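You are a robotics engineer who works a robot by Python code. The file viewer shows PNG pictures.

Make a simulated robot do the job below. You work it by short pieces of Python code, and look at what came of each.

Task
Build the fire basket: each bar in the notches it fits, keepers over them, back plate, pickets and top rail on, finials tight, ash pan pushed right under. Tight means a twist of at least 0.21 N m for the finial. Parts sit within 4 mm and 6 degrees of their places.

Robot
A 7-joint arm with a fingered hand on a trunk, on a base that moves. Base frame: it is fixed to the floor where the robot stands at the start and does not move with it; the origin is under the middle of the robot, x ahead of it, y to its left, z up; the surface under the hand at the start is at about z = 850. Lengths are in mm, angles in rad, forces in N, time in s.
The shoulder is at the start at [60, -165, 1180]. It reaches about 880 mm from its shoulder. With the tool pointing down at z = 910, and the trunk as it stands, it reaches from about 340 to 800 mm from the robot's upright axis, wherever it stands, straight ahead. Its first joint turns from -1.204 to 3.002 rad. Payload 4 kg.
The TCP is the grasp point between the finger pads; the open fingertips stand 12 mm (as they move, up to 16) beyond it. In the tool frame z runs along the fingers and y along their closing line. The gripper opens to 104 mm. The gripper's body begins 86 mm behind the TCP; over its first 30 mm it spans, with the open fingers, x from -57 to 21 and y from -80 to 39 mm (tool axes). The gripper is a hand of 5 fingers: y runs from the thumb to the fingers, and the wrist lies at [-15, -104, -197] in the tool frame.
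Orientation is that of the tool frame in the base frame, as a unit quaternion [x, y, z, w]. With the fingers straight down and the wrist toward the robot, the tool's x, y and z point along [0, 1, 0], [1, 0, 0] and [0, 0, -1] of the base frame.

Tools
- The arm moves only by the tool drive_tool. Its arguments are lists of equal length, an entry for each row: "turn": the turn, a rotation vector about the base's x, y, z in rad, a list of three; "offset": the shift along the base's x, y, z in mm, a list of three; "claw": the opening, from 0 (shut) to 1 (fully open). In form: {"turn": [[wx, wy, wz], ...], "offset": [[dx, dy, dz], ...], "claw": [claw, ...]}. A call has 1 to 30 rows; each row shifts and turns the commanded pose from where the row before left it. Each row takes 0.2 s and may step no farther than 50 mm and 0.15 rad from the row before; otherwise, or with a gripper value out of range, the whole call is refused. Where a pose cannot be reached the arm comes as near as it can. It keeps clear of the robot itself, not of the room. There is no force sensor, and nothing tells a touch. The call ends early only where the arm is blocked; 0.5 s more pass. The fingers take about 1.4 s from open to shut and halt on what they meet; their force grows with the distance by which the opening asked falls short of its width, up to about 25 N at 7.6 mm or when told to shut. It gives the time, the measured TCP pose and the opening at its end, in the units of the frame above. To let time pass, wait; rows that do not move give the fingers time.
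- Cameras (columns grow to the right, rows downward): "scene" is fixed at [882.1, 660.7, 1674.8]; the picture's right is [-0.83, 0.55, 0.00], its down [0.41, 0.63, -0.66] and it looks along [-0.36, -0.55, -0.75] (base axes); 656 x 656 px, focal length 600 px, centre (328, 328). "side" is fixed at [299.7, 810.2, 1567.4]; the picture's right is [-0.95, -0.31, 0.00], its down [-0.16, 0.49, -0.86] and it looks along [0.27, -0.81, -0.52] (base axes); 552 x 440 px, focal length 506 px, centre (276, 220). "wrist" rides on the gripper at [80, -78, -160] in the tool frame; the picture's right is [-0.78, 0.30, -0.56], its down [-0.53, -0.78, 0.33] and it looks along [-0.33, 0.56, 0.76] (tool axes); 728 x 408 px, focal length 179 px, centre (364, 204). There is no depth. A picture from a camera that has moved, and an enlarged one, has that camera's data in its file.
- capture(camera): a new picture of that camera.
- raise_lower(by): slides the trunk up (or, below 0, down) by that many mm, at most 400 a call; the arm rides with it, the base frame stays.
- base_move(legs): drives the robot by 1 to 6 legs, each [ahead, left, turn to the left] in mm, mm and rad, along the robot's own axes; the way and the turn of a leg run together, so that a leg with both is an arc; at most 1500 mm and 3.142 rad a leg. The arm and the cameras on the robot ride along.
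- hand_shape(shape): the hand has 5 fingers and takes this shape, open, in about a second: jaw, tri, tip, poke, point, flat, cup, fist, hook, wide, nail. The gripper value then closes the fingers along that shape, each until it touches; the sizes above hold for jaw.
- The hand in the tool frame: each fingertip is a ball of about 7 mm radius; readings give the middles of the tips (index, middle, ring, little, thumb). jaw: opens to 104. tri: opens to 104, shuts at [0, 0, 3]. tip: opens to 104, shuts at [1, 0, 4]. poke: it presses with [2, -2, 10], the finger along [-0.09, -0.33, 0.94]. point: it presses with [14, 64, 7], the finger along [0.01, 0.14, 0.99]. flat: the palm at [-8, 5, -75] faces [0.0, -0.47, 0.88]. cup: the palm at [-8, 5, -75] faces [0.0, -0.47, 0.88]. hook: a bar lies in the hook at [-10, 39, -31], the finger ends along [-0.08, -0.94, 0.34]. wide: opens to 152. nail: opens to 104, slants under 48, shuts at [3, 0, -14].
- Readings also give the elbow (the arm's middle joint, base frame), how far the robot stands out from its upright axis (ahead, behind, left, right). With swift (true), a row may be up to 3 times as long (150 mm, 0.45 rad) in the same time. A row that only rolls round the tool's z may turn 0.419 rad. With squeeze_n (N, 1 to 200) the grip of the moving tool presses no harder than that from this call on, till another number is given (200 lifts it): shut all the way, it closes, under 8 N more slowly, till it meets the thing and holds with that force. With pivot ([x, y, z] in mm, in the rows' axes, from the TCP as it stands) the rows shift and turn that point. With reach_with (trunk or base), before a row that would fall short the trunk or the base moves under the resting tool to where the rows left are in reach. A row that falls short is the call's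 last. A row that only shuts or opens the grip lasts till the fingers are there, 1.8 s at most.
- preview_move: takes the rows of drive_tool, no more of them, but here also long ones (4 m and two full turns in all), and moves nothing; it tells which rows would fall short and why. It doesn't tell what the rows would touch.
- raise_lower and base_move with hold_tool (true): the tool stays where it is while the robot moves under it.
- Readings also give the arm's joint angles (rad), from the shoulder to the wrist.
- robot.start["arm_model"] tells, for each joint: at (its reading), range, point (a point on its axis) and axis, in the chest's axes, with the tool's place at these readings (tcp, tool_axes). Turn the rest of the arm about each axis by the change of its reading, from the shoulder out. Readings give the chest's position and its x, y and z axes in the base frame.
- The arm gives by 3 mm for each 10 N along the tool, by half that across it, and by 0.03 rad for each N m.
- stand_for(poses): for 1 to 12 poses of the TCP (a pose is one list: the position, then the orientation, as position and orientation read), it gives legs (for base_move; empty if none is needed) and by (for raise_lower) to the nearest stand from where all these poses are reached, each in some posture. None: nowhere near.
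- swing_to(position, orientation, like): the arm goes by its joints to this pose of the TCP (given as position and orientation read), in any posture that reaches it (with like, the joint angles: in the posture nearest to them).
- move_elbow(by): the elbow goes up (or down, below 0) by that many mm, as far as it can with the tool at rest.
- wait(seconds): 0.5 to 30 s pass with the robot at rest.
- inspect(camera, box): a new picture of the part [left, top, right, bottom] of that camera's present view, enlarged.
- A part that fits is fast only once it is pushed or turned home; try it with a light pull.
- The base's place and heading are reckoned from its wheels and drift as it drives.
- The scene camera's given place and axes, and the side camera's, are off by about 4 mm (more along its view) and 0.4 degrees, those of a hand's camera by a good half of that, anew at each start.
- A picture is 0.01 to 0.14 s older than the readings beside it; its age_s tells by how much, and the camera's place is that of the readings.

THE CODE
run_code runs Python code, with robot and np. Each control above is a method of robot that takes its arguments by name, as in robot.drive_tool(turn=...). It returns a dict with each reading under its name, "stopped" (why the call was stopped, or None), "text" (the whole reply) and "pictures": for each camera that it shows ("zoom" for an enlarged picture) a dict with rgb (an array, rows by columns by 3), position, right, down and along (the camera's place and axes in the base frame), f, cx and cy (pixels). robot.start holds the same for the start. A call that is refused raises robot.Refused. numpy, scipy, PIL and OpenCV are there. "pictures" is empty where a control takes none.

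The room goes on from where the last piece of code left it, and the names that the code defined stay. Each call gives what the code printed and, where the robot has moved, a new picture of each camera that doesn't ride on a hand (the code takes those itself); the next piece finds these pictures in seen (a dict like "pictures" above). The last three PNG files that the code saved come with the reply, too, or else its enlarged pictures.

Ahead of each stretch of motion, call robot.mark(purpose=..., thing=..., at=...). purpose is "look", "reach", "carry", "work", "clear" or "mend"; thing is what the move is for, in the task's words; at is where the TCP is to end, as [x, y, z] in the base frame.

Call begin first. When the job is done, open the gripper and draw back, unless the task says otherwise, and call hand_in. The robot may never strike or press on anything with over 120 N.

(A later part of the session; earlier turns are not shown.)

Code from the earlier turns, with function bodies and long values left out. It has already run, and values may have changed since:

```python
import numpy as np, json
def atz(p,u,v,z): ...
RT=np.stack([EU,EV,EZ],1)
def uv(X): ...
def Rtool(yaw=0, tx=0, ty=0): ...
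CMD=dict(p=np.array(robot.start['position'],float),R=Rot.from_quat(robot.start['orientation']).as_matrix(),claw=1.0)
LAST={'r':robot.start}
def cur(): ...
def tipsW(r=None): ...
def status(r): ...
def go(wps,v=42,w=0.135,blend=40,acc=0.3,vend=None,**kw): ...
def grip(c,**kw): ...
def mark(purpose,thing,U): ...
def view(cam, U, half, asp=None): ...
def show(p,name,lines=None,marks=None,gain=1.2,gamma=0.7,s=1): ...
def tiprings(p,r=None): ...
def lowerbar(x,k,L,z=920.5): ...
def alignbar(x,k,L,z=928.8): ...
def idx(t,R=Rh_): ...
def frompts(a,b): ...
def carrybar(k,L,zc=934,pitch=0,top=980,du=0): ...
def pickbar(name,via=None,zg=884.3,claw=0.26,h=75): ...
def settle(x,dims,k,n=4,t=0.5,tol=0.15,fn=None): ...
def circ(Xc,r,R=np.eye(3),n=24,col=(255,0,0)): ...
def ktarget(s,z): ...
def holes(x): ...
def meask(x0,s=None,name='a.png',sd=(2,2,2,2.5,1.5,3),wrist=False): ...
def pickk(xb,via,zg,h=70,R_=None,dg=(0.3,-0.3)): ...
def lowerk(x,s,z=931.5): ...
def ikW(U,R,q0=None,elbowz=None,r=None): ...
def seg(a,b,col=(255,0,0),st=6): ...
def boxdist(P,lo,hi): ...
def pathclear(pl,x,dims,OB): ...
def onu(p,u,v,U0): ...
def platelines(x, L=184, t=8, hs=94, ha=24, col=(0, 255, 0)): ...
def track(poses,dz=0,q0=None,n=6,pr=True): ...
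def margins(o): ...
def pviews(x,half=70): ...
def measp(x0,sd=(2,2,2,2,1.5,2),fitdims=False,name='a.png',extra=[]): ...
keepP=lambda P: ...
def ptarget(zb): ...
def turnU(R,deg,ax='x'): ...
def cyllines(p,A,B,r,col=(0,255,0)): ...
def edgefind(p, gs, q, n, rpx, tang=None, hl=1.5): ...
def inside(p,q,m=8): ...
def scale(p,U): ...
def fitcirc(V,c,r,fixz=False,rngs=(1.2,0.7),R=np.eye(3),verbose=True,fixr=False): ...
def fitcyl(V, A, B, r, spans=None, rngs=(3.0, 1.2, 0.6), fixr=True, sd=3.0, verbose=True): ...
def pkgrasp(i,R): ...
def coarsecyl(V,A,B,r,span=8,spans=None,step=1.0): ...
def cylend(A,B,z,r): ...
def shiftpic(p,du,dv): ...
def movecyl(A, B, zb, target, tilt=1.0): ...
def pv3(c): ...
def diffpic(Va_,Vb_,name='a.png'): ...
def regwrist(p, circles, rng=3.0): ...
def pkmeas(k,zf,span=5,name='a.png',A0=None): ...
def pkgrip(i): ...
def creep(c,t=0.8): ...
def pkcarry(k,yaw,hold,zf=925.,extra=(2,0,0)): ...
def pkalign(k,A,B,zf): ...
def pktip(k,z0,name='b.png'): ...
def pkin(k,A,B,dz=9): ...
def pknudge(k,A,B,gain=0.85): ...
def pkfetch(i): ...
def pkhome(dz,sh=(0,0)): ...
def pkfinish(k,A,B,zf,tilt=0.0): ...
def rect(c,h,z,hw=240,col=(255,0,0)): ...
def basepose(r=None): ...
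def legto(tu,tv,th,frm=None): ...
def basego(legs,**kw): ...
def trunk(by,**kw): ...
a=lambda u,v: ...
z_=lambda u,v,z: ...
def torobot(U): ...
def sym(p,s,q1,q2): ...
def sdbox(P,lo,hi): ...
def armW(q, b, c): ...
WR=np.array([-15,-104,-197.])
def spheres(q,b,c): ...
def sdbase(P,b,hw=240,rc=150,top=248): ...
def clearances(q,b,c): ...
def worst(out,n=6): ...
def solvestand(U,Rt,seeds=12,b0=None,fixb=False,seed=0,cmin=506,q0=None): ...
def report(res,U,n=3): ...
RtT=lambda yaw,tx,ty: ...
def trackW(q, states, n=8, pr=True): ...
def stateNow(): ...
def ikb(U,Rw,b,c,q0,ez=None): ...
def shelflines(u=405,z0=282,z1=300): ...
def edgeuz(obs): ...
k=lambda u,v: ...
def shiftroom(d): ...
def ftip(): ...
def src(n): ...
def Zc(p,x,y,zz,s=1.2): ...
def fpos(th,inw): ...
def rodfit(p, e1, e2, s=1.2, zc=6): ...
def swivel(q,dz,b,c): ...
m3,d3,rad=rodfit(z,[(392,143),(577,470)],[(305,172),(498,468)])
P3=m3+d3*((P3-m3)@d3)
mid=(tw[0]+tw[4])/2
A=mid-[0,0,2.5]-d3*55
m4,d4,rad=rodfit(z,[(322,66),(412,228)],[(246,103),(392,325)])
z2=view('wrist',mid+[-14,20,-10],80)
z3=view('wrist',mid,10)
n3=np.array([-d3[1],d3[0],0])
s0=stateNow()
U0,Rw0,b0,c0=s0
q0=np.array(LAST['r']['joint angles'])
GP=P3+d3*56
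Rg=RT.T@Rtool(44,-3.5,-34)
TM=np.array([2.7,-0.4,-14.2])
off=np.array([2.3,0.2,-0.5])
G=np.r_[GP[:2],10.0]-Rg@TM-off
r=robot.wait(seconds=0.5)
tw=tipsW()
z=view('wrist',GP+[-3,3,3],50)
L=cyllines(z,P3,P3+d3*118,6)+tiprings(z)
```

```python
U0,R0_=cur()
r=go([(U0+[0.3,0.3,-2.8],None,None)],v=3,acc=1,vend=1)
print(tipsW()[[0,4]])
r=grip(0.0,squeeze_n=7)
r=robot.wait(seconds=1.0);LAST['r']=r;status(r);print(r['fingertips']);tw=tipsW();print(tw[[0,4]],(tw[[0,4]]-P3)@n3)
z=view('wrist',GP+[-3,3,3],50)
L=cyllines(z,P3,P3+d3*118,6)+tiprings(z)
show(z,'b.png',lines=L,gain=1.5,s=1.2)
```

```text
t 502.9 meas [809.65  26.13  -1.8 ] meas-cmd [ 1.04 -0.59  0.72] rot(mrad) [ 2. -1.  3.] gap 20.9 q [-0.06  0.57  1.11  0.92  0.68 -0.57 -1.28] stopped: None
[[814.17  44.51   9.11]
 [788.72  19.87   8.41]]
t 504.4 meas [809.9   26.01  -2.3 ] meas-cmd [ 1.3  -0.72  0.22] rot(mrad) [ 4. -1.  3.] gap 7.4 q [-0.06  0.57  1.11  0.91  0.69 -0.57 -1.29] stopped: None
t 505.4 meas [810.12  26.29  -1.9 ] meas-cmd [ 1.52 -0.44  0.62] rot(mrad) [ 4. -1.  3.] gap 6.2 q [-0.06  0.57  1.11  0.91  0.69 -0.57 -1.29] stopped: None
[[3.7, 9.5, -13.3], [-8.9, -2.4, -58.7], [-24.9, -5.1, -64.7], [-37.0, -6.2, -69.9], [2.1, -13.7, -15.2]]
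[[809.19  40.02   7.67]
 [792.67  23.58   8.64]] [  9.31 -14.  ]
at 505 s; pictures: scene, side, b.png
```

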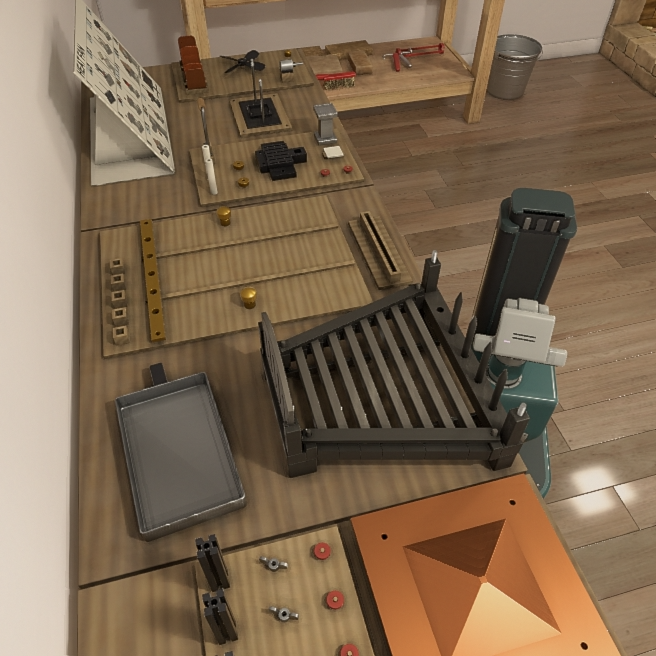

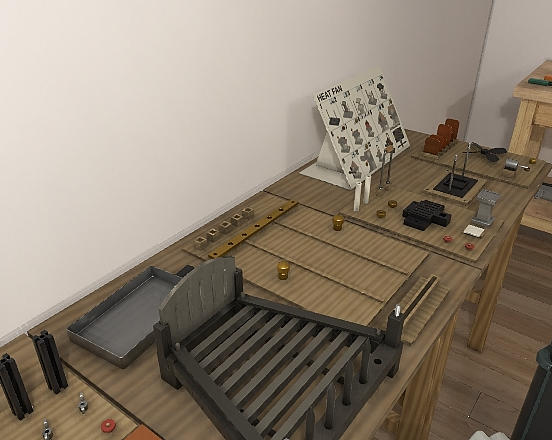

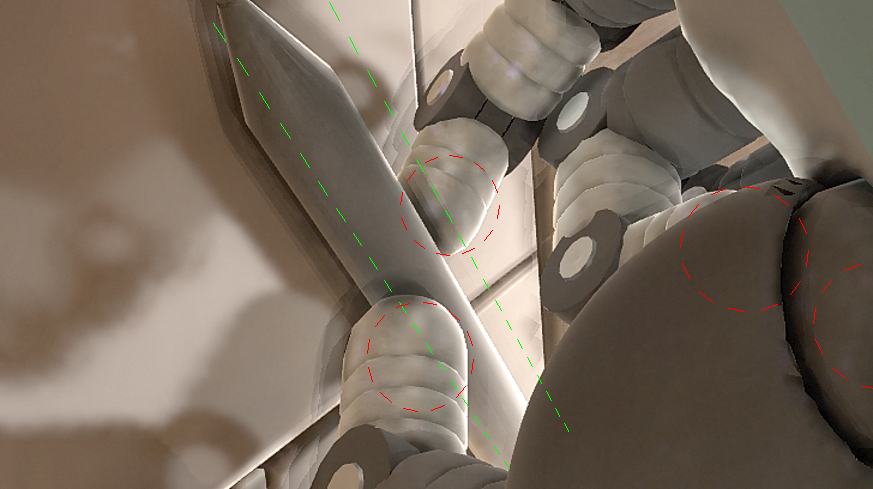

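```python
U0,R0_=cur()
r=go([(U0+[0,0,7],None,None)],v=1.4,acc=1,vend=1)
r=robot.wait(seconds=0.8);LAST['r']=r;status(r);print(r['fingertips']);tw=tipsW();print(tw[[0,4]],(tw[[0,4]]-P3)@n3)
z=view('wrist',GP+[-3,3,10],50)
L=cyllines(z,P3-n3*3,P3-n3*3+d3*118,6)+tiprings(z)
show(z,'b.png',lines=L,gain=1.5,s=1.2)
```

```text
t 507.1 meas [810.03  27.21   5.  ] meas-cmd [1.42 0.48 0.52] rot(mrad) [4. 1. 3.] gap 5.4 q [-0.07  0.57  1.11  0.94  0.67 -0.59 -1.26] stopped: None
t 507.9 meas [810.15  27.15   5.2 ] meas-cmd [1.55 0.42 0.72] rot(mrad) [4. 1. 3.] gap 4.5 q [-0.07  0.57  1.11  0.94  0.67 -0.59 -1.26] stopped: None
[[4.5, 7.7, -12.1], [-9.4, -4.3, -54.2], [-25.2, -5.4, -62.5], [-36.4, -7.1, -66.7], [2.2, -13.3, -14.6]]
[[808.03  39.68  13.22]
 [793.2   24.55  15.24]] [  8.24 -12.93]
at 508 s; pictures: scene, side, b.png
```

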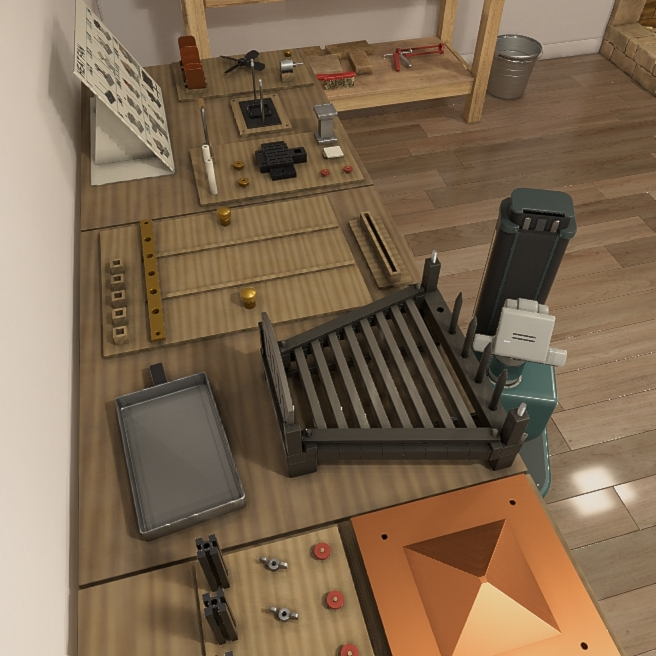

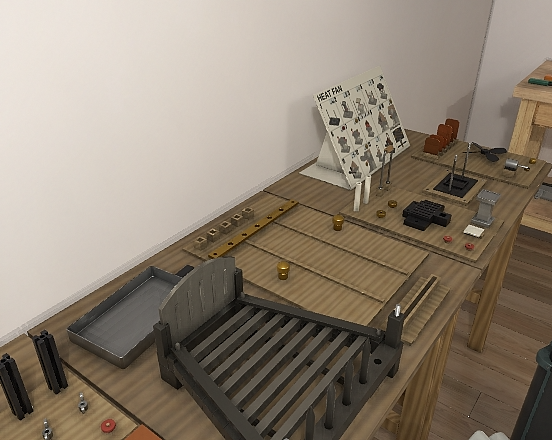

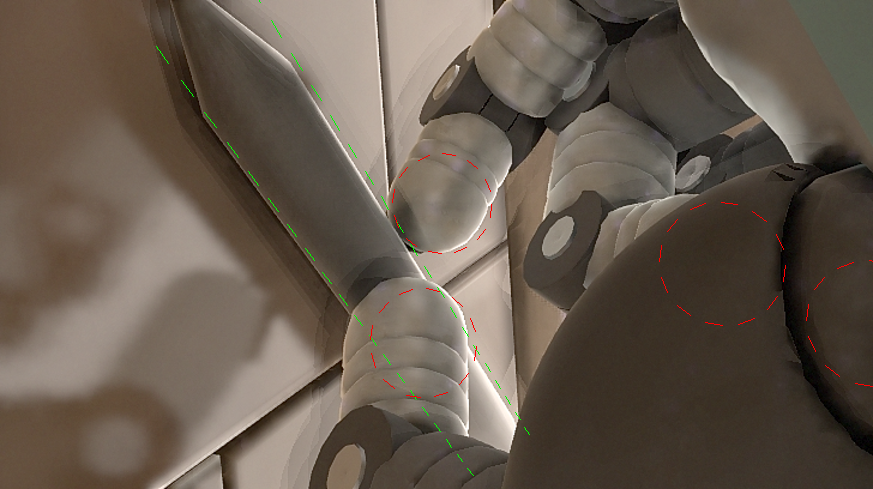

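```python
m5,d5,rad=rodfit(z,[(292,66),(424,280)],[(205,115),(350,315)]);print(m5,d5,rad,np.degrees(np.arctan2(d5[0],-d5[1])),(m5-P3)@n3)
P5=m5+d3*((P3-m5)@d3)
s0=stateNow();U0,Rw0,b0,c0=s0;q0=np.array(LAST['r']['joint angles'])
Rg=RT.T@Rtool(44,-1,-38);TM=np.array([1,0,4.]);GP=P5+d3*57
G=np.r_[GP[:2],12.0]-Rg@TM-np.array([1.5,0.3,0.2])
Ua=G+[-5,-2,8]
print(G,Ua)
trackW(q0,[s0,(Ua,Rg,b0,c0),(G,Rg,b0,c0)],n=2)
mark('mend','picket',G)
r=go([(Ua,Rtool(44,-1,-38),0.22)],v=8,w=0.06)
r=robot.hand_shape(shape='tip');LAST['r']=r;CMD['claw']=1.0;status(r);print(r['fingertips']);print(tipsW()[[0,4]])
r=go([(Ua+[3,1,0],None,0.2)],v=1)
r=robot.wait(seconds=0.8);LAST['r']=r;status(r);print(r['fingertips']);tw=tipsW();print(tw[[0,4]],r['elbow'],(tw[[0,4]]-P5)@n3)
print(worst(clearances(np.array(r['joint angles']),basepose(),r['chest position'][2])[0]))
z=view('wrist',GP+[-3,3,8],50)
L=cyllines(z,P5,P5+d3*118,6)+tiprings(z)
show(z,'b.png',lines=L,gain=1.5,s=1.2)
```

```text
[786.67  44.23   6.  ] [ 0.69 -0.72  0.  ] 5.671308411275551 43.59368176806921 -3.9056932486791553
[797.98  30.66  15.57] [792.98  28.66  23.57]
[793.  29.  24.] q [-0.08  0.5   1.14  1.1   0.48 -0.64 -1.16] err 0.0 jm 0.90 |q6| 0.61 elbow [322.  58. 219.] {'fore-shelf': 15, 'upper-base': 22, 'wrist-shelf': 29, 'elbow-shelf': 34}
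[798.  31.  16.] q [-0.07  0.51  1.13  1.05  0.49 -0.61 -1.17] err 0.0 jm 0.91 |q6| 0.61 elbow [328.  61. 222.] {'fore-shelf': 18, 'upper-base': 24, 'wrist-shelf': 33, 'elbow-shelf': 41}
t 509.6 meas [793.9   29.71  23.5 ] meas-cmd [ 0.91  1.05 -0.07] rot(mrad) [5. 1. 5.] gap 23.0 q [-0.09  0.49  1.13  1.13  0.48 -0.64 -1.14] stopped: None
t 510.5 meas [794.12  29.68  23.6 ] meas-cmd [1.13 1.02 0.03] rot(mrad) [5. 1. 5.] gap 95.3 q [-0.09  0.49  1.13  1.12  0.48 -0.64 -1.14] stopped: None
[[-0.4, 56.3, 3.4], [-8.8, -4.0, -46.5], [-24.7, -7.0, -54.8], [-37.4, -8.2, -62.3], [0.6, -57.6, 2.1]]
[[836.14  67.27  22.3 ]
 [753.47 -11.07  20.4 ]]
t 516.4 meas [797.75  29.21  25.1 ] meas-cmd [ 1.77 -0.45  1.53] rot(mrad) [5. 1. 5.] gap 19.7 q [-0.09  0.5   1.12  1.11  0.48 -0.64 -1.14] stopped: None
t 517.2 meas [797.66  29.18  25.1 ] meas-cmd [ 1.67 -0.48  1.53] rot(mrad) [5. 1. 5.] gap 19.6 q [-0.09  0.5   1.12  1.11  0.48 -0.64 -1.14] stopped: None
[[-0.1, 16.6, 3.5], [-8.1, -3.7, -47.1], [-25.0, -7.3, -54.9], [-35.9, -7.9, -62.5], [-0.1, -18.3, 3.7]]
[[811.14  39.21  22.73]
 [786.23  14.77  21.87]] [325.1, -51.6, 218.7] [ 14.04 -20.85]
{'fore-shelf': 18, 'upper-base': 23, 'wrist-shelf': 25, 'elbow-base': 45, 'elbow-shelf': 47, 'fore-base': 55}
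at 517 s; pictures: scene, side, b.png
```

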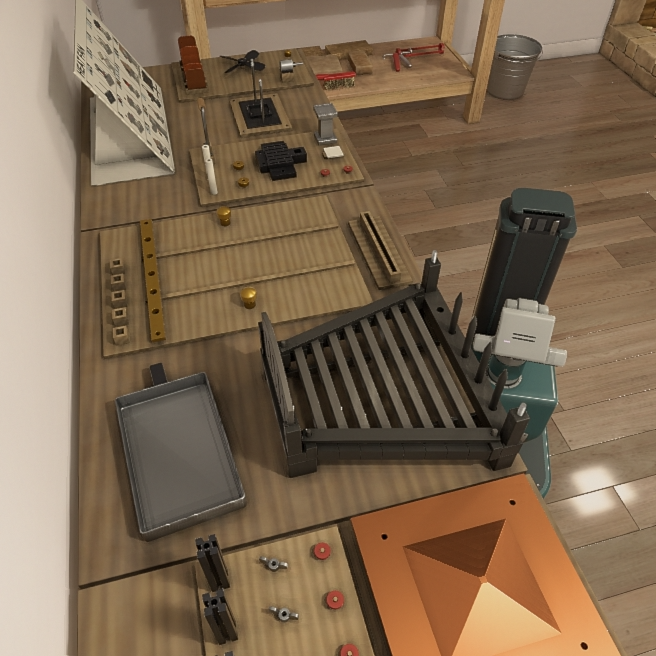

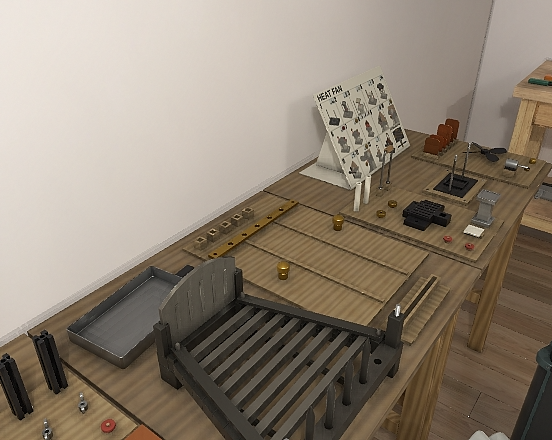

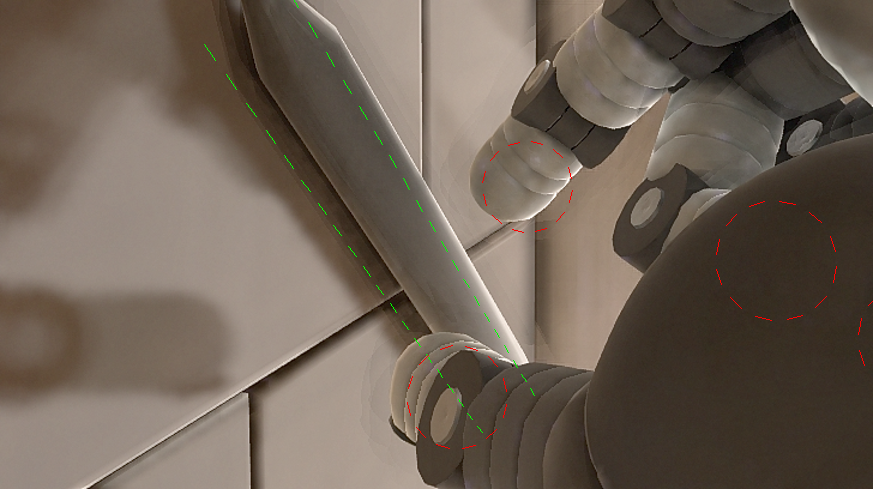

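```python
m5,d5,rad=rodfit(z,[(341,40),(526,360)],[(260,82),(432,330)]);print(m5,d5,rad,np.degrees(np.arctan2(d5[0],-d5[1])),(m5-P3)@n3)
P5=m5+d3*((P3-m5)@d3);GP=P5+d3*57
tw=tipsW();mid=(tw[0]+tw[4])/2
dl=np.r_[GP[:2],11.5]-mid-n3*0.3;print(dl)
U0,R0_=cur()
r=go([(U0+[dl[0],dl[1],-5],None,None,3),(U0+dl,None,None)],v=5)
r=robot.wait(seconds=0.5);LAST['r']=r;status(r);tw=tipsW();print(tw[[0,4]],(tw[[0,4]]-P5)@n3)
z=view('wrist',GP+[-3,3,3],50)
L=cyllines(z,P5,P5+d3*118,6)+tiprings(z)
show(z,'b.png',lines=L,gain=1.5,s=1.2)
```

```text
[802.27  33.4    6.  ] [ 0.7  -0.72  0.  ] 5.718781713908615 44.12375581155258 -0.2618906509179146
[  4.41   5.14 -10.8 ]
t 518.8 meas [803.09  35.01  14.4 ] meas-cmd [2.69 0.21 1.63] rot(mrad) [5. 1. 5.] gap 19.6 q [-0.06  0.51  1.1   1.06  0.48 -0.6  -1.15] stopped: None
t 519.3 meas [803.05  35.1   14.3 ] meas-cmd [2.66 0.3  1.53] rot(mrad) [5. 1. 5.] gap 19.6 q [-0.06  0.51  1.1   1.06  0.48 -0.6  -1.15] stopped: None
[[816.53  45.13  11.93]
 [791.63  20.69  11.07]] [ 18.4  -16.49]
at 519 s; pictures: scene, side, b.png
```

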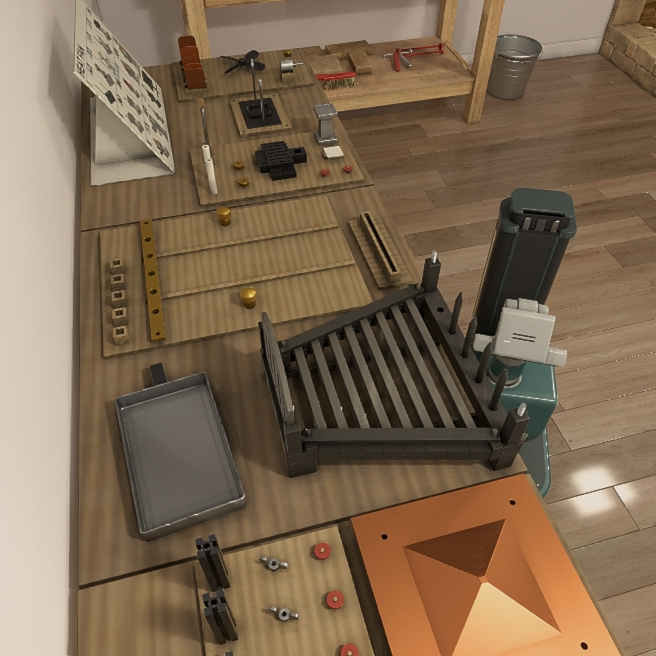

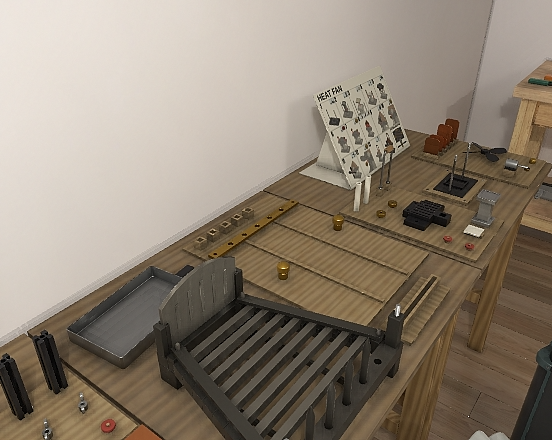

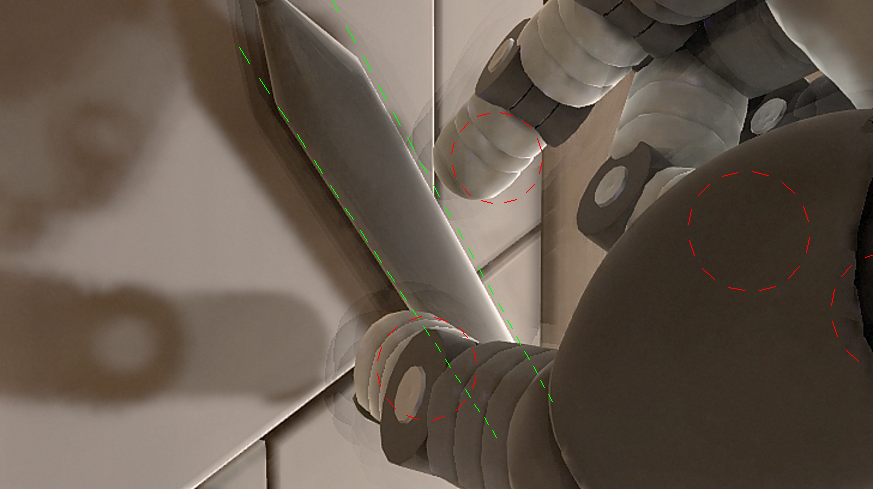

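```python
U0,R0_=cur()
r=go([(U0+[-0.6,-0.6,-4.2],None,None)],v=2.5,acc=1,vend=1)
print(tipsW()[[0,4]],r['fingertips'])
z=view('wrist',GP+[-3,3,3],50)
show(z,'a.png',lines=cyllines(z,P5,P5+d3*118,6)+tiprings(z),gain=1.5,s=1.2)
r=grip(0.0,squeeze_n=7)
r=robot.wait(seconds=1.0);LAST['r']=r;status(r);print(r['fingertips']);tw=tipsW();print(tw[[0,4]],(tw[[0,4]]-P5)@n3)
z=view('wrist',GP+[-3,3,3],50)
L=cyllines(z,P5,P5+d3*118,6)+tiprings(z)
show(z,'b.png',lines=L,gain=1.5,s=1.2)
```

```text
t 520.1 meas [802.45  35.95  11.5 ] meas-cmd [2.66 1.75 2.93] rot(mrad) [ 3. -1.  2.] gap 19.8 q [-0.06  0.51  1.1   1.05  0.48 -0.59 -1.15] stopped: None
[[815.96  45.94   9.14]
 [790.33  20.51   8.99]] [[-0.1, 16.6, 3.5], [-8.1, -3.7, -47.1], [-25.0, -7.3, -54.9], [-35.9, -7.9, -62.5], [-0.8, -19.5, 3.3]]
t 520.8 meas [802.14  34.37  11.8 ] meas-cmd [2.35 0.17 3.23] rot(mrad) [ 6. -6.  3.] gap 6.7 q [-0.07  0.51  1.1   1.05  0.49 -0.59 -1.16] stopped: None
t 521.8 meas [802.17  34.28  11.9 ] meas-cmd [2.38 0.08 3.33] rot(mrad) [ 8. -9.  2.] gap 3.4 q [-0.07  0.51  1.1   1.05  0.49 -0.59 -1.16] stopped: None
[[1.2, 9.7, 5.6], [-7.9, -3.5, -53.4], [-24.9, -6.2, -61.7], [-35.1, -7.0, -66.7], [-0.5, -11.6, 2.6]]
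[[810.99  39.33   7.04]
 [795.27  24.81   9.82]] [ 10.38 -11.01]
at 522 s; pictures: scene, side, a.png, b.png
```

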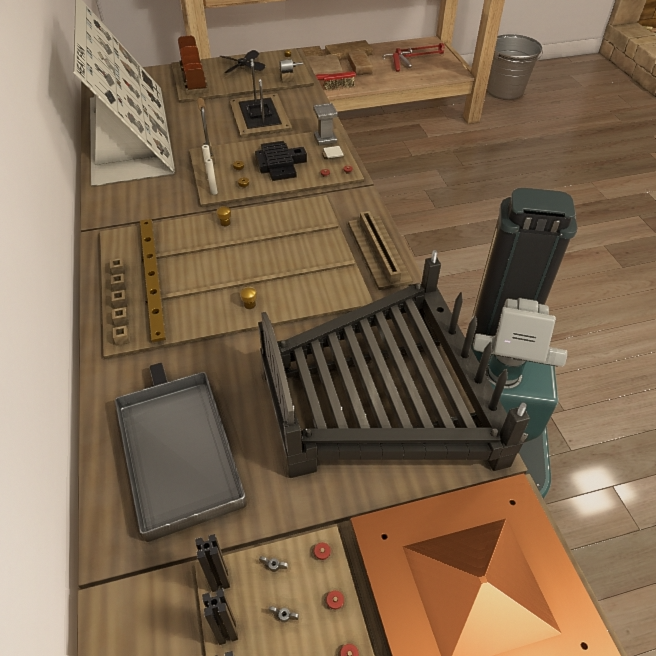

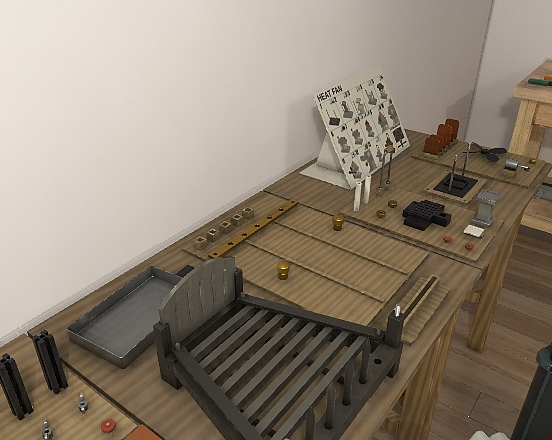

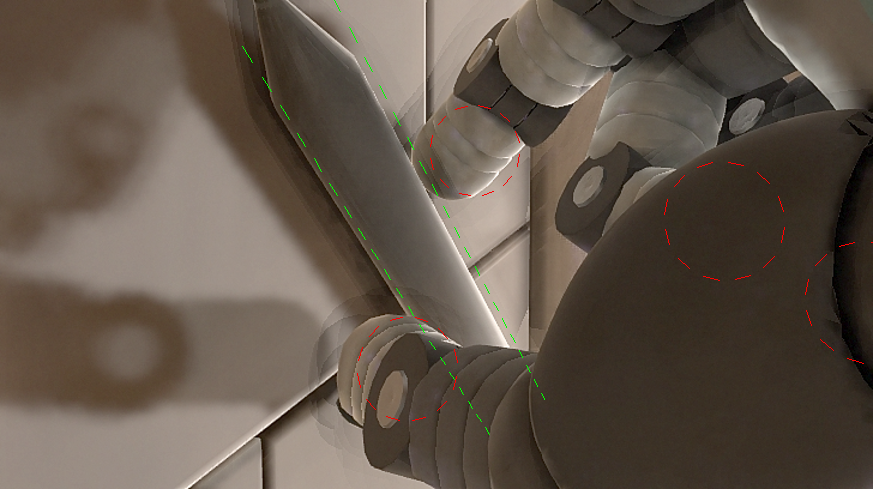

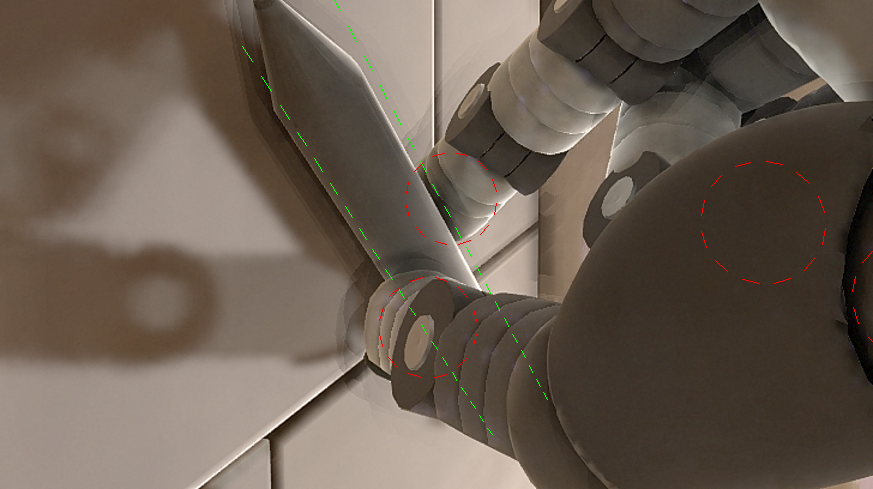

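```python
U0,R0_=cur()
r=go([(U0+[0,0,11],None,None)],v=2.2,acc=1,vend=1)
r=robot.wait(seconds=0.8);LAST['r']=r;status(r);print(r['fingertips']);tw=tipsW();print(tw[[0,4]],(tw[[0,4]]-P5)@n3)
z=view('wrist',GP+[-6,6,10],50)
L=cyllines(z,P5-n3,P5-n3+d3*118,6)+tiprings(z)
show(z,'b.png',lines=L,gain=1.5,s=1.2)
```

```text
t 523.5 meas [799.17  34.43  19.3 ] meas-cmd [-0.63  0.23 -0.27] rot(mrad) [6. 1. 3.] gap 0.0 q [-0.07  0.51  1.11  1.09  0.47 -0.62 -1.14] stopped: None
t 524.3 meas [799.26  34.46  19.2 ] meas-cmd [-0.53  0.26 -0.37] rot(mrad) [6. 1. 3.] gap 1.2 q [-0.07  0.51  1.11  1.09  0.47 -0.62 -1.14] stopped: None
[[2.1, 3.3, 3.8], [-7.8, -2.8, -55.1], [-24.7, -5.3, -63.2], [-36.6, -6.0, -67.7], [-0.3, -6.9, 2.0]]
[[802.16  36.34  14.98]
 [795.35  28.63  17.66]] [ 1.97 -8.29]
at 524 s; pictures: scene, side, b.png
```

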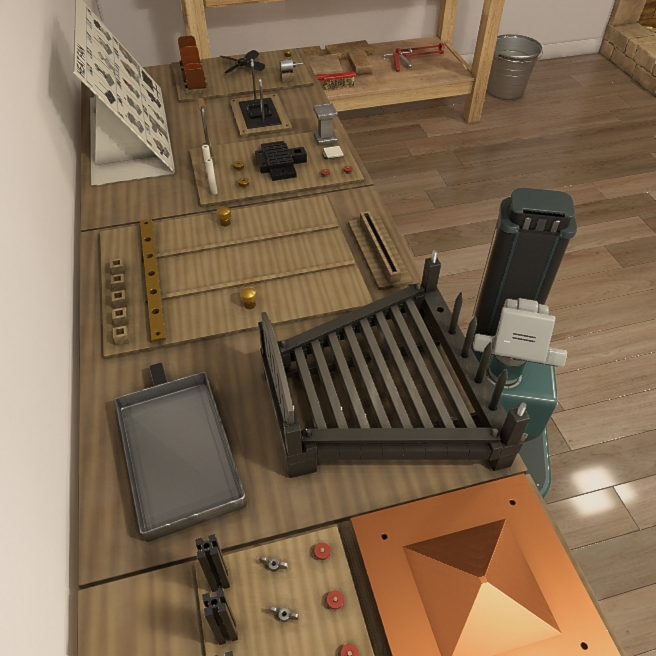

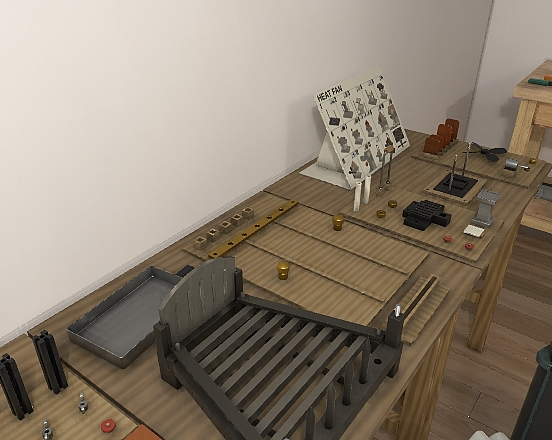

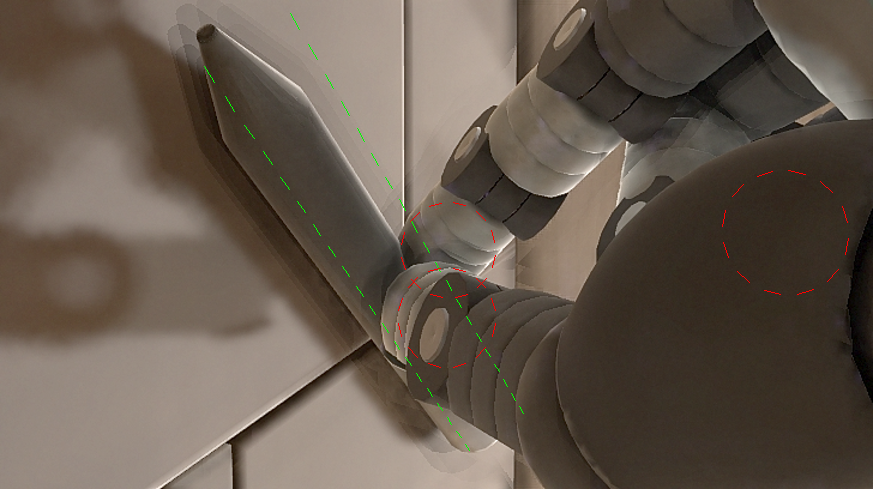

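```python
m5,d5,rad=rodfit(z,[(306,96),(400,250)],[(223,140),(370,338)]);print(m5,d5,rad,np.degrees(np.arctan2(d5[0],-d5[1])),(m5-P3)@n3)
P5=uv(atz(z,207/1.2,34/1.2,6));P5=m5+d5*((P5-m5)@d5);print(P5)
s0=stateNow();U0,Rw0,b0,c0=s0;q0=np.array(LAST['r']['joint angles'])
TM=np.array([2.7,-0.4,-14.2])
for Gp,yaw,ty,fix in [(P5+d5*56,44,-10,False),(P5+d5*56,44,0,False),(np.array([746,6,6.]),0,0,True),(np.array([746,6,6.]),0,-8,True),(np.array([730,8,6.]),-10,0,True),(np.array([730,8,6.]),-10,-8,True),(np.array([715,12,6.]),-18,0,True)]:
    Rg=RtT(yaw,0,ty);G=np.r_[Gp[:2],8.0]-Rg@TM
    print(Gp,yaw,ty,(G+Rg@WR).round(0))
    q_=trackW(q0,[s0,(G,Rg,b0,c0)],n=3)[-1]
    report(solvestand(G,Rg,seeds=1,b0=b0,fixb=fix,q0=q_),G,1)
```

```text
[782.64  45.75   6.  ] [ 0.7  -0.71  0.  ] 5.559735321333852 44.43101892768435 -5.734396199822119
[754.5   74.45   6.  ]
[793.71  34.46   6.  ] 44 -10 [709. -27. 191.]
[798.  31.  -6.] q [ 0.06  0.85  1.2   0.46  0.82 -0.89 -1.38] err 0.0 jm 0.42 |q6| 0.73 elbow [418.  53. 299.] {'elbow-shelf': -57, 'fore-shelf': -56, 'upper-shelf': -49, 'wrist-shelf': 22}
cost 1309 q [ 0.17  0.84  1.23  0.06  0.98 -0.57 -1.7 ] base [ 34.  81.  69. 610.] err 1.1 {'fore-shelf': -50, 'wrist-shelf': 24, 'hand-skirt': 29, 'hand-floor': 38, 'hand-wall': 44, 'base-legR': 44}
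[793.71  34.46   6.  ] 44 0 [731. -50. 191.]
[796.  33.  -6.] q [ 0.14  1.01  1.17  0.12  0.94 -0.92 -1.47] err 13.6 jm 0.09 |q6| 0.77 elbow [451.  49. 348.] {'fore-shelf': -56, 'elbow-shelf': -48, 'upper-shelf': -40, 'wrist-shelf': 18}
cost 1476 q [ 0.21  0.88  1.28  0.04  0.85 -0.75 -1.59] base [ 46.  94.  66. 594.] err 2.7 {'fore-shelf': -50, 'hand-skirt': 21, 'wrist-shelf': 22, 'body-slab': 27, 'hand-wall': 36, 'hand-floor': 39}
[746.   6.   6.] 0 0 [642. -12. 191.]
[746.   3.  -6.] q [ 0.1   0.5   1.48  1.04  0.21 -0.94 -0.45] err 0.0 jm 0.88 |q6| 0.73 elbow [343.  99. 221.] {'fore-shelf': 15, 'upper-base': 20, 'wrist-shelf': 24, 'elbow-shelf': 29}
cost 210 q [-0.07  0.52  1.29  1.05  0.36 -0.9  -0.26] base [ -6. 166.  65. 506.] err 0.5 {'fore-shelf': 16, 'wrist-shelf': 25, 'upper-base': 28, 'hand-floor': 36, 'elbow-shelf': 40, 'upper-shelf': 48}
[746.   6.   6.] 0 -8 [642.  14. 191.]
[746.   1.  -6.] q [ 0.15  0.46  1.46  1.08  0.02 -0.9  -0.43] err 0.0 jm 0.86 |q6| 0.71 elbow [340. 118. 217.] {'upper-base': 14, 'fore-shelf': 18, 'wrist-shelf': 24, 'elbow-base': 33}
cost 209 q [-0.11  0.52  1.17  1.09  0.22 -0.88 -0.11] base [ -6. 166.  65. 506.] err 0.6 {'fore-shelf': 16, 'wrist-shelf': 24, 'upper-base': 27, 'hand-floor': 38, 'elbow-shelf': 45, 'elbow-base': 51}
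[730.   8.   6.] -10 0 [625.   9. 191.]
[730.   5.  -6.] q [ 0.2   0.41  1.56  1.16 -0.01 -0.95 -0.31] err 0.0 jm 0.81 |q6| 0.73 elbow [332. 138. 211.] {'upper-base': 4, 'elbow-base': 21, 'fore-shelf': 23, 'wrist-shelf': 24}
cost 378 q [ 0.3   0.41  1.67  1.16 -0.08 -0.95 -0.44] base [ -6. 166.  65. 506.] err 0.8 {'upper-base': 10, 'fore-shelf': 19, 'wrist-shelf': 25, 'elbow-base': 28, 'elbow-shelf': 31, 'hand-floor': 36}
[730.   8.   6.] -10 -8 [629.  34. 191.]
[730.   3.  -6.] q [ 0.25  0.39  1.54  1.17 -0.2  -0.91 -0.29] err 0.0 jm 0.79 |q6| 0.71 elbow [333. 156. 212.] {'upper-base': -1, 'elbow-base': 16, 'fore-shelf': 22, 'wrist-shelf': 24}
cost 461 q [ 0.27  0.39  1.56  1.17 -0.22 -0.92 -0.31] base [ -6. 166.  65. 507.] err 1.7 {'upper-base': 4, 'elbow-base': 21, 'fore-shelf': 22, 'wrist-shelf': 24, 'fore-base': 31, 'hand-floor': 38}
[715.  12.   6.] -18 0 [611.  27. 191.]
[715.   9.  -6.] q [ 0.29  0.34  1.62  1.25 -0.18 -0.94 -0.22] err 0.0 jm 0.74 |q6| 0.72 elbow [326. 173. 209.] {'upper-base': -9, 'elbow-base': 6, 'fore-base': 16, 'wrist-shelf': 24}
cost 481 q [ 0.44  0.36  1.77  1.26 -0.27 -0.92 -0.39] base [ -6. 166.  65. 506.] err 0.5 {'upper-base': 8, 'fore-shelf': 14, 'wrist-shelf': 24, 'elbow-base': 25, 'elbow-shelf': 25, 'upper-shelf': 33}
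at 524 s; pictures: none, as the robot has not moved
```

```python
def idx(cl): return np.array([0,7+ (56.3-7)*cl,3.5])
piv=P5-d5*31
def push(th,gap,s=139):
    t=np.radians(th);d=np.array([np.sin(t),-np.cos(t),0]);n=np.array([np.cos(t),np.sin(t),0])
    return np.r_[(piv+d*s+n*gap)[:2],9.3]
OFF=np.array([1.2,0.3,0.3])
PW=[(44.4,18,138,24,-38,0.85,12),(44.4,17,138,24,-38,0.85,0),(36,11.5,137,22,-35,0.78,0),(28,11.5,136,19,-32,0.68,0),(20,11.5,135,16,-29,0.58,0),(12,11.5,134,12,-26,0.47,0),(3,11.5,133,7,-22,0.35,0)]
sts=[s0,(U0+[0,0,8],Rw0,b0,c0)];wps=[]
for th_,g_,s_,yaw,ty,cl,dz in PW:
    Rw=RtT(yaw,0,ty);U=push(th_,g_,s_)+[0,0,dz]-Rw@idx(cl)-OFF;sts.append((U,Rw,b0,c0));wps.append((U,Rtool(yaw,0,ty),cl,5));print(push(th_,g_,s_),(U+Rw@WR).round(0))
out=trackW(q0,sts,n=2)
```

```text
[842.22  10.59   9.3 ] [656.  50. 188.]
[841.5    9.89   9.3 ] [655.  49. 176.]
[822.63  -7.49   9.3 ] [644.  31. 182.]
[806.8  -18.09   9.3 ] [639.  23. 187.]
[789.78 -26.34   9.3 ] [631.  16. 192.]
[771.91 -32.09   9.3 ] [624.  12. 196.]
[751.25 -35.63   9.3 ] [615.   9. 201.]
[800.  34.  28.] q [-0.08  0.52  1.12  1.09  0.47 -0.64 -1.13] err 0.0 jm 0.92 |q6| 0.63 elbow [328.  58. 223.] {'fore-shelf': 14, 'wrist-shelf': 25, 'upper-base': 27, 'elbow-shelf': 40}
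[795.  -8.  24.] q [ 0.11  0.48  1.28  1.04 -0.08 -0.65 -0.77] err 0.0 jm 0.88 |q6| 0.65 elbow [342. 108. 219.] {'fore-shelf': 17, 'upper-base': 20, 'wrist-shelf': 26, 'elbow-shelf': 31}
[795.  -8.  12.] q [ 0.11  0.48  1.28  1.   -0.09 -0.61 -0.77] err 0.0 jm 0.88 |q6| 0.61 elbow [343. 108. 220.] {'fore-shelf': 18, 'upper-base': 21, 'elbow-shelf': 30, 'wrist-shelf': 33}
[779. -23.  12.] q [ 0.07  0.46  1.32  1.06 -0.02 -0.67 -0.78] err 0.0 jm 0.87 |q6| 0.64 elbow [333. 100. 215.] {'upper-base': 16, 'fore-shelf': 21, 'wrist-shelf': 33, 'elbow-shelf': 36}
[767. -30.  12.] q [ 0.07  0.45  1.35  1.1  -0.02 -0.73 -0.75] err 0.0 jm 0.85 |q6| 0.70 elbow [328. 101. 213.] {'upper-base': 12, 'fore-shelf': 23, 'wrist-shelf': 28, 'elbow-base': 32}
[754. -35.  12.] q [ 0.07  0.43  1.39  1.14 -0.01 -0.78 -0.72] err 0.0 jm 0.83 |q6| 0.75 elbow [323. 103. 210.] {'upper-base': 7, 'wrist-shelf': 23, 'fore-shelf': 24, 'elbow-base': 26}
[741. -37.  12.] q [ 0.09  0.41  1.43  1.19 -0.04 -0.83 -0.67] err 0.0 jm 0.81 |q6| 0.81 elbow [318. 110. 206.] {'upper-base': 2, 'elbow-base': 19, 'wrist-shelf': 19, 'fore-shelf': 26}
[726. -38.  12.] q [ 0.11  0.38  1.47  1.24 -0.06 -0.89 -0.61] err 0.0 jm 0.78 |q6| 0.86 elbow [314. 119. 203.] {'upper-base': -5, 'elbow-base': 11, 'wrist-shelf': 14, 'fore-base': 21}
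at 524 s; pictures: none, as the robot has not moved
```

```python
U0,R0_=cur()
mark('mend','picket',wps[-1][0])
r=go([(U0+[0,-1,7],None,0.25,3),(wps[0][0],wps[0][1],0.85,5),(wps[1][0]+[0,0,1],wps[1][1],0.85)],v=11,w=0.07,squeeze_n=10)
r=robot.wait(seconds=0.5);LAST['r']=r;status(r);print(r['fingertips']);tw=tipsW();print(tw[[0,4]],r['elbow'],(tw[0]-P5)@n3,(tw[0]-P5)@d5)
print(worst(clearances(np.array(r['joint angles']),basepose(),r['chest position'][2])[0]))
z=view('wrist',P5+d5*62,70)
L=cyllines(z,P5,P5+d5*118,6)+tiprings(z)
show(z,'b.png',lines=L,gain=1.5,s=1.2)
```

```text
t 527.0 meas [796.53  -7.38  13.4 ] meas-cmd [1.78 0.95 0.64] rot(mrad) [ 6. -0.  2.] gap 92.6 q [ 0.12  0.47  1.27  1.04 -0.08 -0.63 -0.78] stopped: None
t 527.5 meas [796.63  -7.35  13.6 ] meas-cmd [1.88 0.99 0.84] rot(mrad) [ 6. -0.  2.] gap 89.3 q [ 0.12  0.47  1.27  1.04 -0.08 -0.63 -0.79] stopped: None
[[0.0, 51.0, 4.3], [-9.3, -4.8, -47.1], [-25.0, -7.2, -54.7], [-35.8, -9.2, -62.4], [-0.3, -52.0, 2.9]]
[[844.27  11.07  10.34]
 [749.98 -30.41  11.34]] [358.2, -8.8, 215.5] 20.196062623191814 108.09825382729757
{'upper-base': 17, 'fore-shelf': 20, 'wrist-shelf': 34, 'elbow-shelf': 35, 'elbow-base': 37, 'upper-shelf': 42}
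at 528 s; pictures: scene, side, b.png
```

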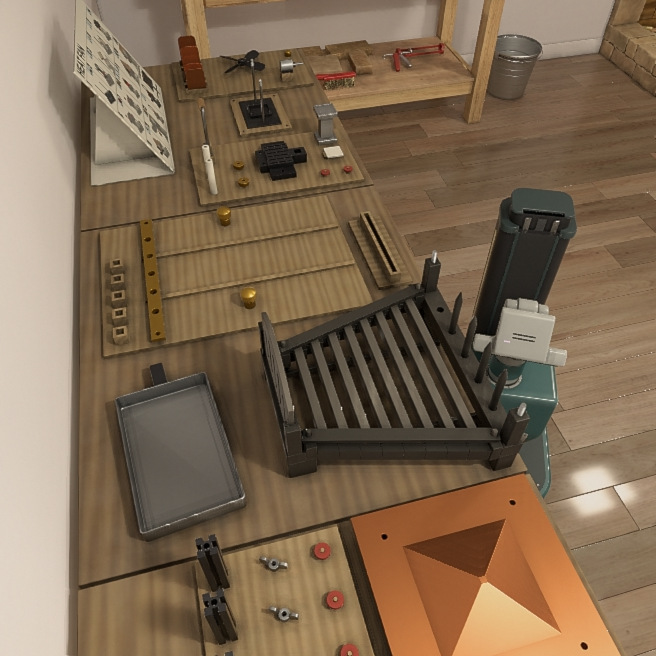

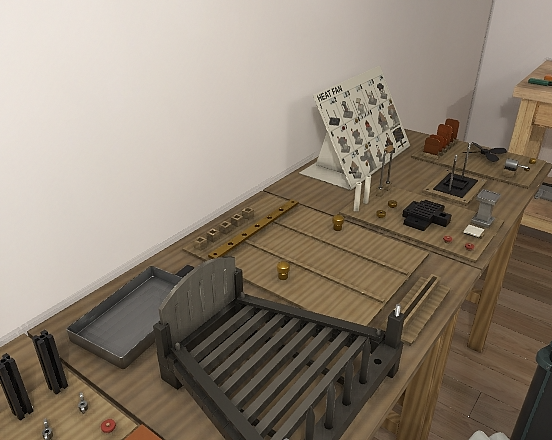

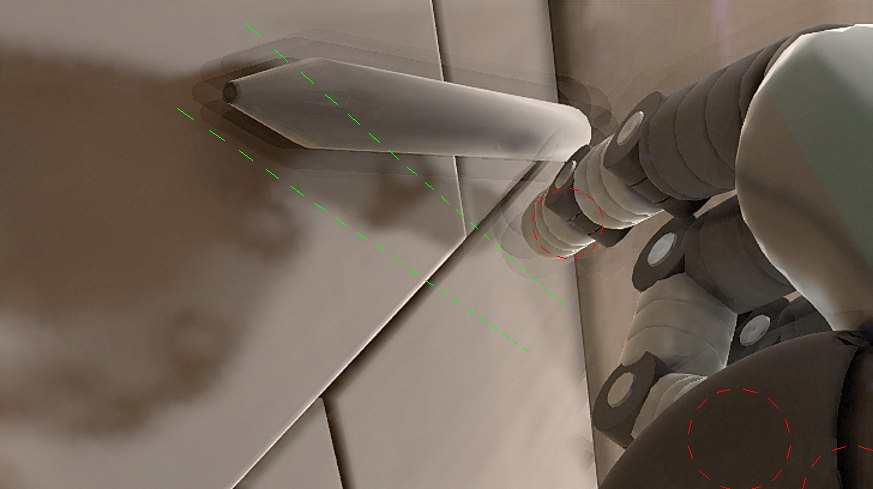

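```python
m6,d6,rad=rodfit(z,[(325,58),(570,104)],[(312,148),(555,161)]);print(m6,d6,rad,np.degrees(np.arctan2(d6[0],-d6[1])))
P6=uv(atz(z,231/1.2,93/1.2,6));print(P6);P6=m6+d6*((P6-m6)@d6);print(P6,P6+d6*118)
L=cyllines(z,P6,P6+d6*118,6)+tiprings(z)
show(z,'b.png',lines=L,gain=1.5,s=1.2)
s0=stateNow();U0,Rw0,b0,c0=s0;q0=np.array(LAST['r']['joint angles'])
th=np.degrees(np.arctan2(d6[0],-d6[1]))
for s_ in(25,56):
  for ty in(0,-10):
    Rg=RtT(th,0,ty);G=np.r_[(P6+d6*s_)[:2],8.0]-Rg@TM;W=G+Rg@WR;print(s_,ty,W.round(0),np.hypot(*(W[:2]-[166,145])))
    Rg=RtT(th-180,0,-ty);G=np.r_[(P6+d6*s_)[:2],8.0]-Rg@TM;W=G+Rg@WR;print('   flipped',W.round(0),np.hypot(*(W[:2]-[166,145])))
```

```text
[815.61  44.09   6.  ] [ 0.91 -0.41  0.  ] 5.905999600027045 65.83381702087858
[756.67  70.48   6.  ]
[756.68  70.53   6.  ] [864.34  22.22   6.  ]
25 0 [753. -41. 191.] 616.1268242394906
   flipped [806. 162. 191.] 639.9844995202844
25 -10 [724. -28. 191.] 584.335323736415
   flipped [777. 175. 185.] 611.7746891078318
56 0 [782. -54. 191.] 646.9342046972102
   flipped [834. 149. 191.] 668.054609508834
56 -10 [752. -41. 191.] 615.121647536211
   flipped [805. 162. 185.] 639.5574132774904
at 528 s; pictures: b.png
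```

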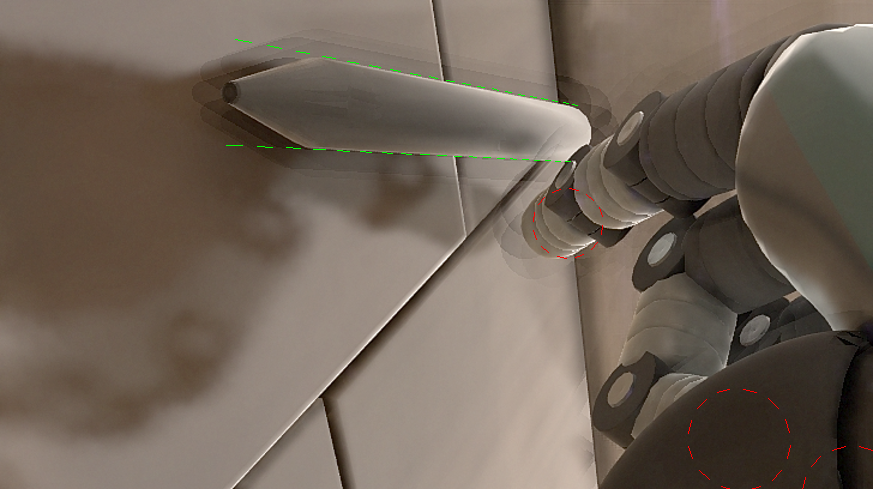

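```python
n6=np.array([-d6[1],d6[0],0])
tw=tipsW();F0=tw[0];Ft=np.r_[(P6+d6*92+n6*18.5)[:2],10.0];dl=Ft-F0;print(dl)
U0,R0_=cur()
W_=[U0+[-3,-1,19],U0+[dl[0],dl[1]+1,19],U0+dl]
trackW(q0,[s0]+[(u,Rw0,b0,c0) for u in W_],n=2)
r=go([(W_[0],None,None,5),(W_[1],None,None,5),(W_[2],None,None)],v=12)
r=robot.wait(seconds=0.5);LAST['r']=r;status(r);print(r['fingertips']);tw=tipsW();print(tw[[0,4]],r['elbow'],(tw[0]-P6)@n6,(tw[0]-P6)@d6)
print(worst(clearances(np.array(r['joint angles']),basepose(),r['chest position'][2])[0]))
z=view('wrist',P6+d6*55,70)
L=cyllines(z,P6,P6+d6*118,6)+tiprings(z)
show(z,'b.png',lines=L,gain=1.5,s=1.2)
```

```text
[ 3.93 38.67 -0.34]
[792.  -9.  32.] q [ 0.1   0.47  1.29  1.09 -0.07 -0.68 -0.79] err 0.0 jm 0.87 |q6| 0.65 elbow [337. 108. 217.] {'fore-shelf': 17, 'upper-base': 17, 'wrist-shelf': 19, 'elbow-shelf': 33}
[799.  31.  32.] q [ 0.19  0.44  1.25  1.09 -0.19 -0.69 -0.73] err 0.0 jm 0.85 |q6| 0.68 elbow [342. 135. 217.] {'upper-base': 14, 'fore-shelf': 17, 'wrist-shelf': 19, 'elbow-base': 32}
[799.  30.  12.] q [ 0.19  0.45  1.25  1.02 -0.2  -0.62 -0.71] err 0.0 jm 0.85 |q6| 0.62 elbow [344. 135. 219.] {'upper-base': 14, 'fore-shelf': 18, 'wrist-shelf': 28, 'elbow-shelf': 30}
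t 530.2 meas [799.9   30.35  13.  ] meas-cmd [1.22 0.02 0.59] rot(mrad) [1. 0. 4.] gap 89.3 q [ 0.18  0.44  1.23  1.05 -0.19 -0.64 -0.71] stopped: None
t 530.7 meas [799.97  30.16  13.  ] meas-cmd [ 1.29 -0.17  0.59] rot(mrad) [1. 0. 4.] gap 89.3 q [ 0.18  0.44  1.23  1.05 -0.19 -0.64 -0.71] stopped: None
[[0.0, 51.0, 4.3], [-9.3, -4.8, -47.1], [-25.0, -7.2, -54.7], [-35.8, -9.2, -62.4], [-0.3, -52.0, 2.9]]
[[847.56  48.67   9.63]
 [753.37   6.99  10.87]] [367.1, 15.8, 219.2] 17.26377253631547 91.86213569860901
{'upper-base': 12, 'fore-shelf': 21, 'elbow-base': 30, 'elbow-shelf': 34, 'wrist-shelf': 34, 'fore-base': 40}
at 531 s; pictures: scene, side, b.png
```

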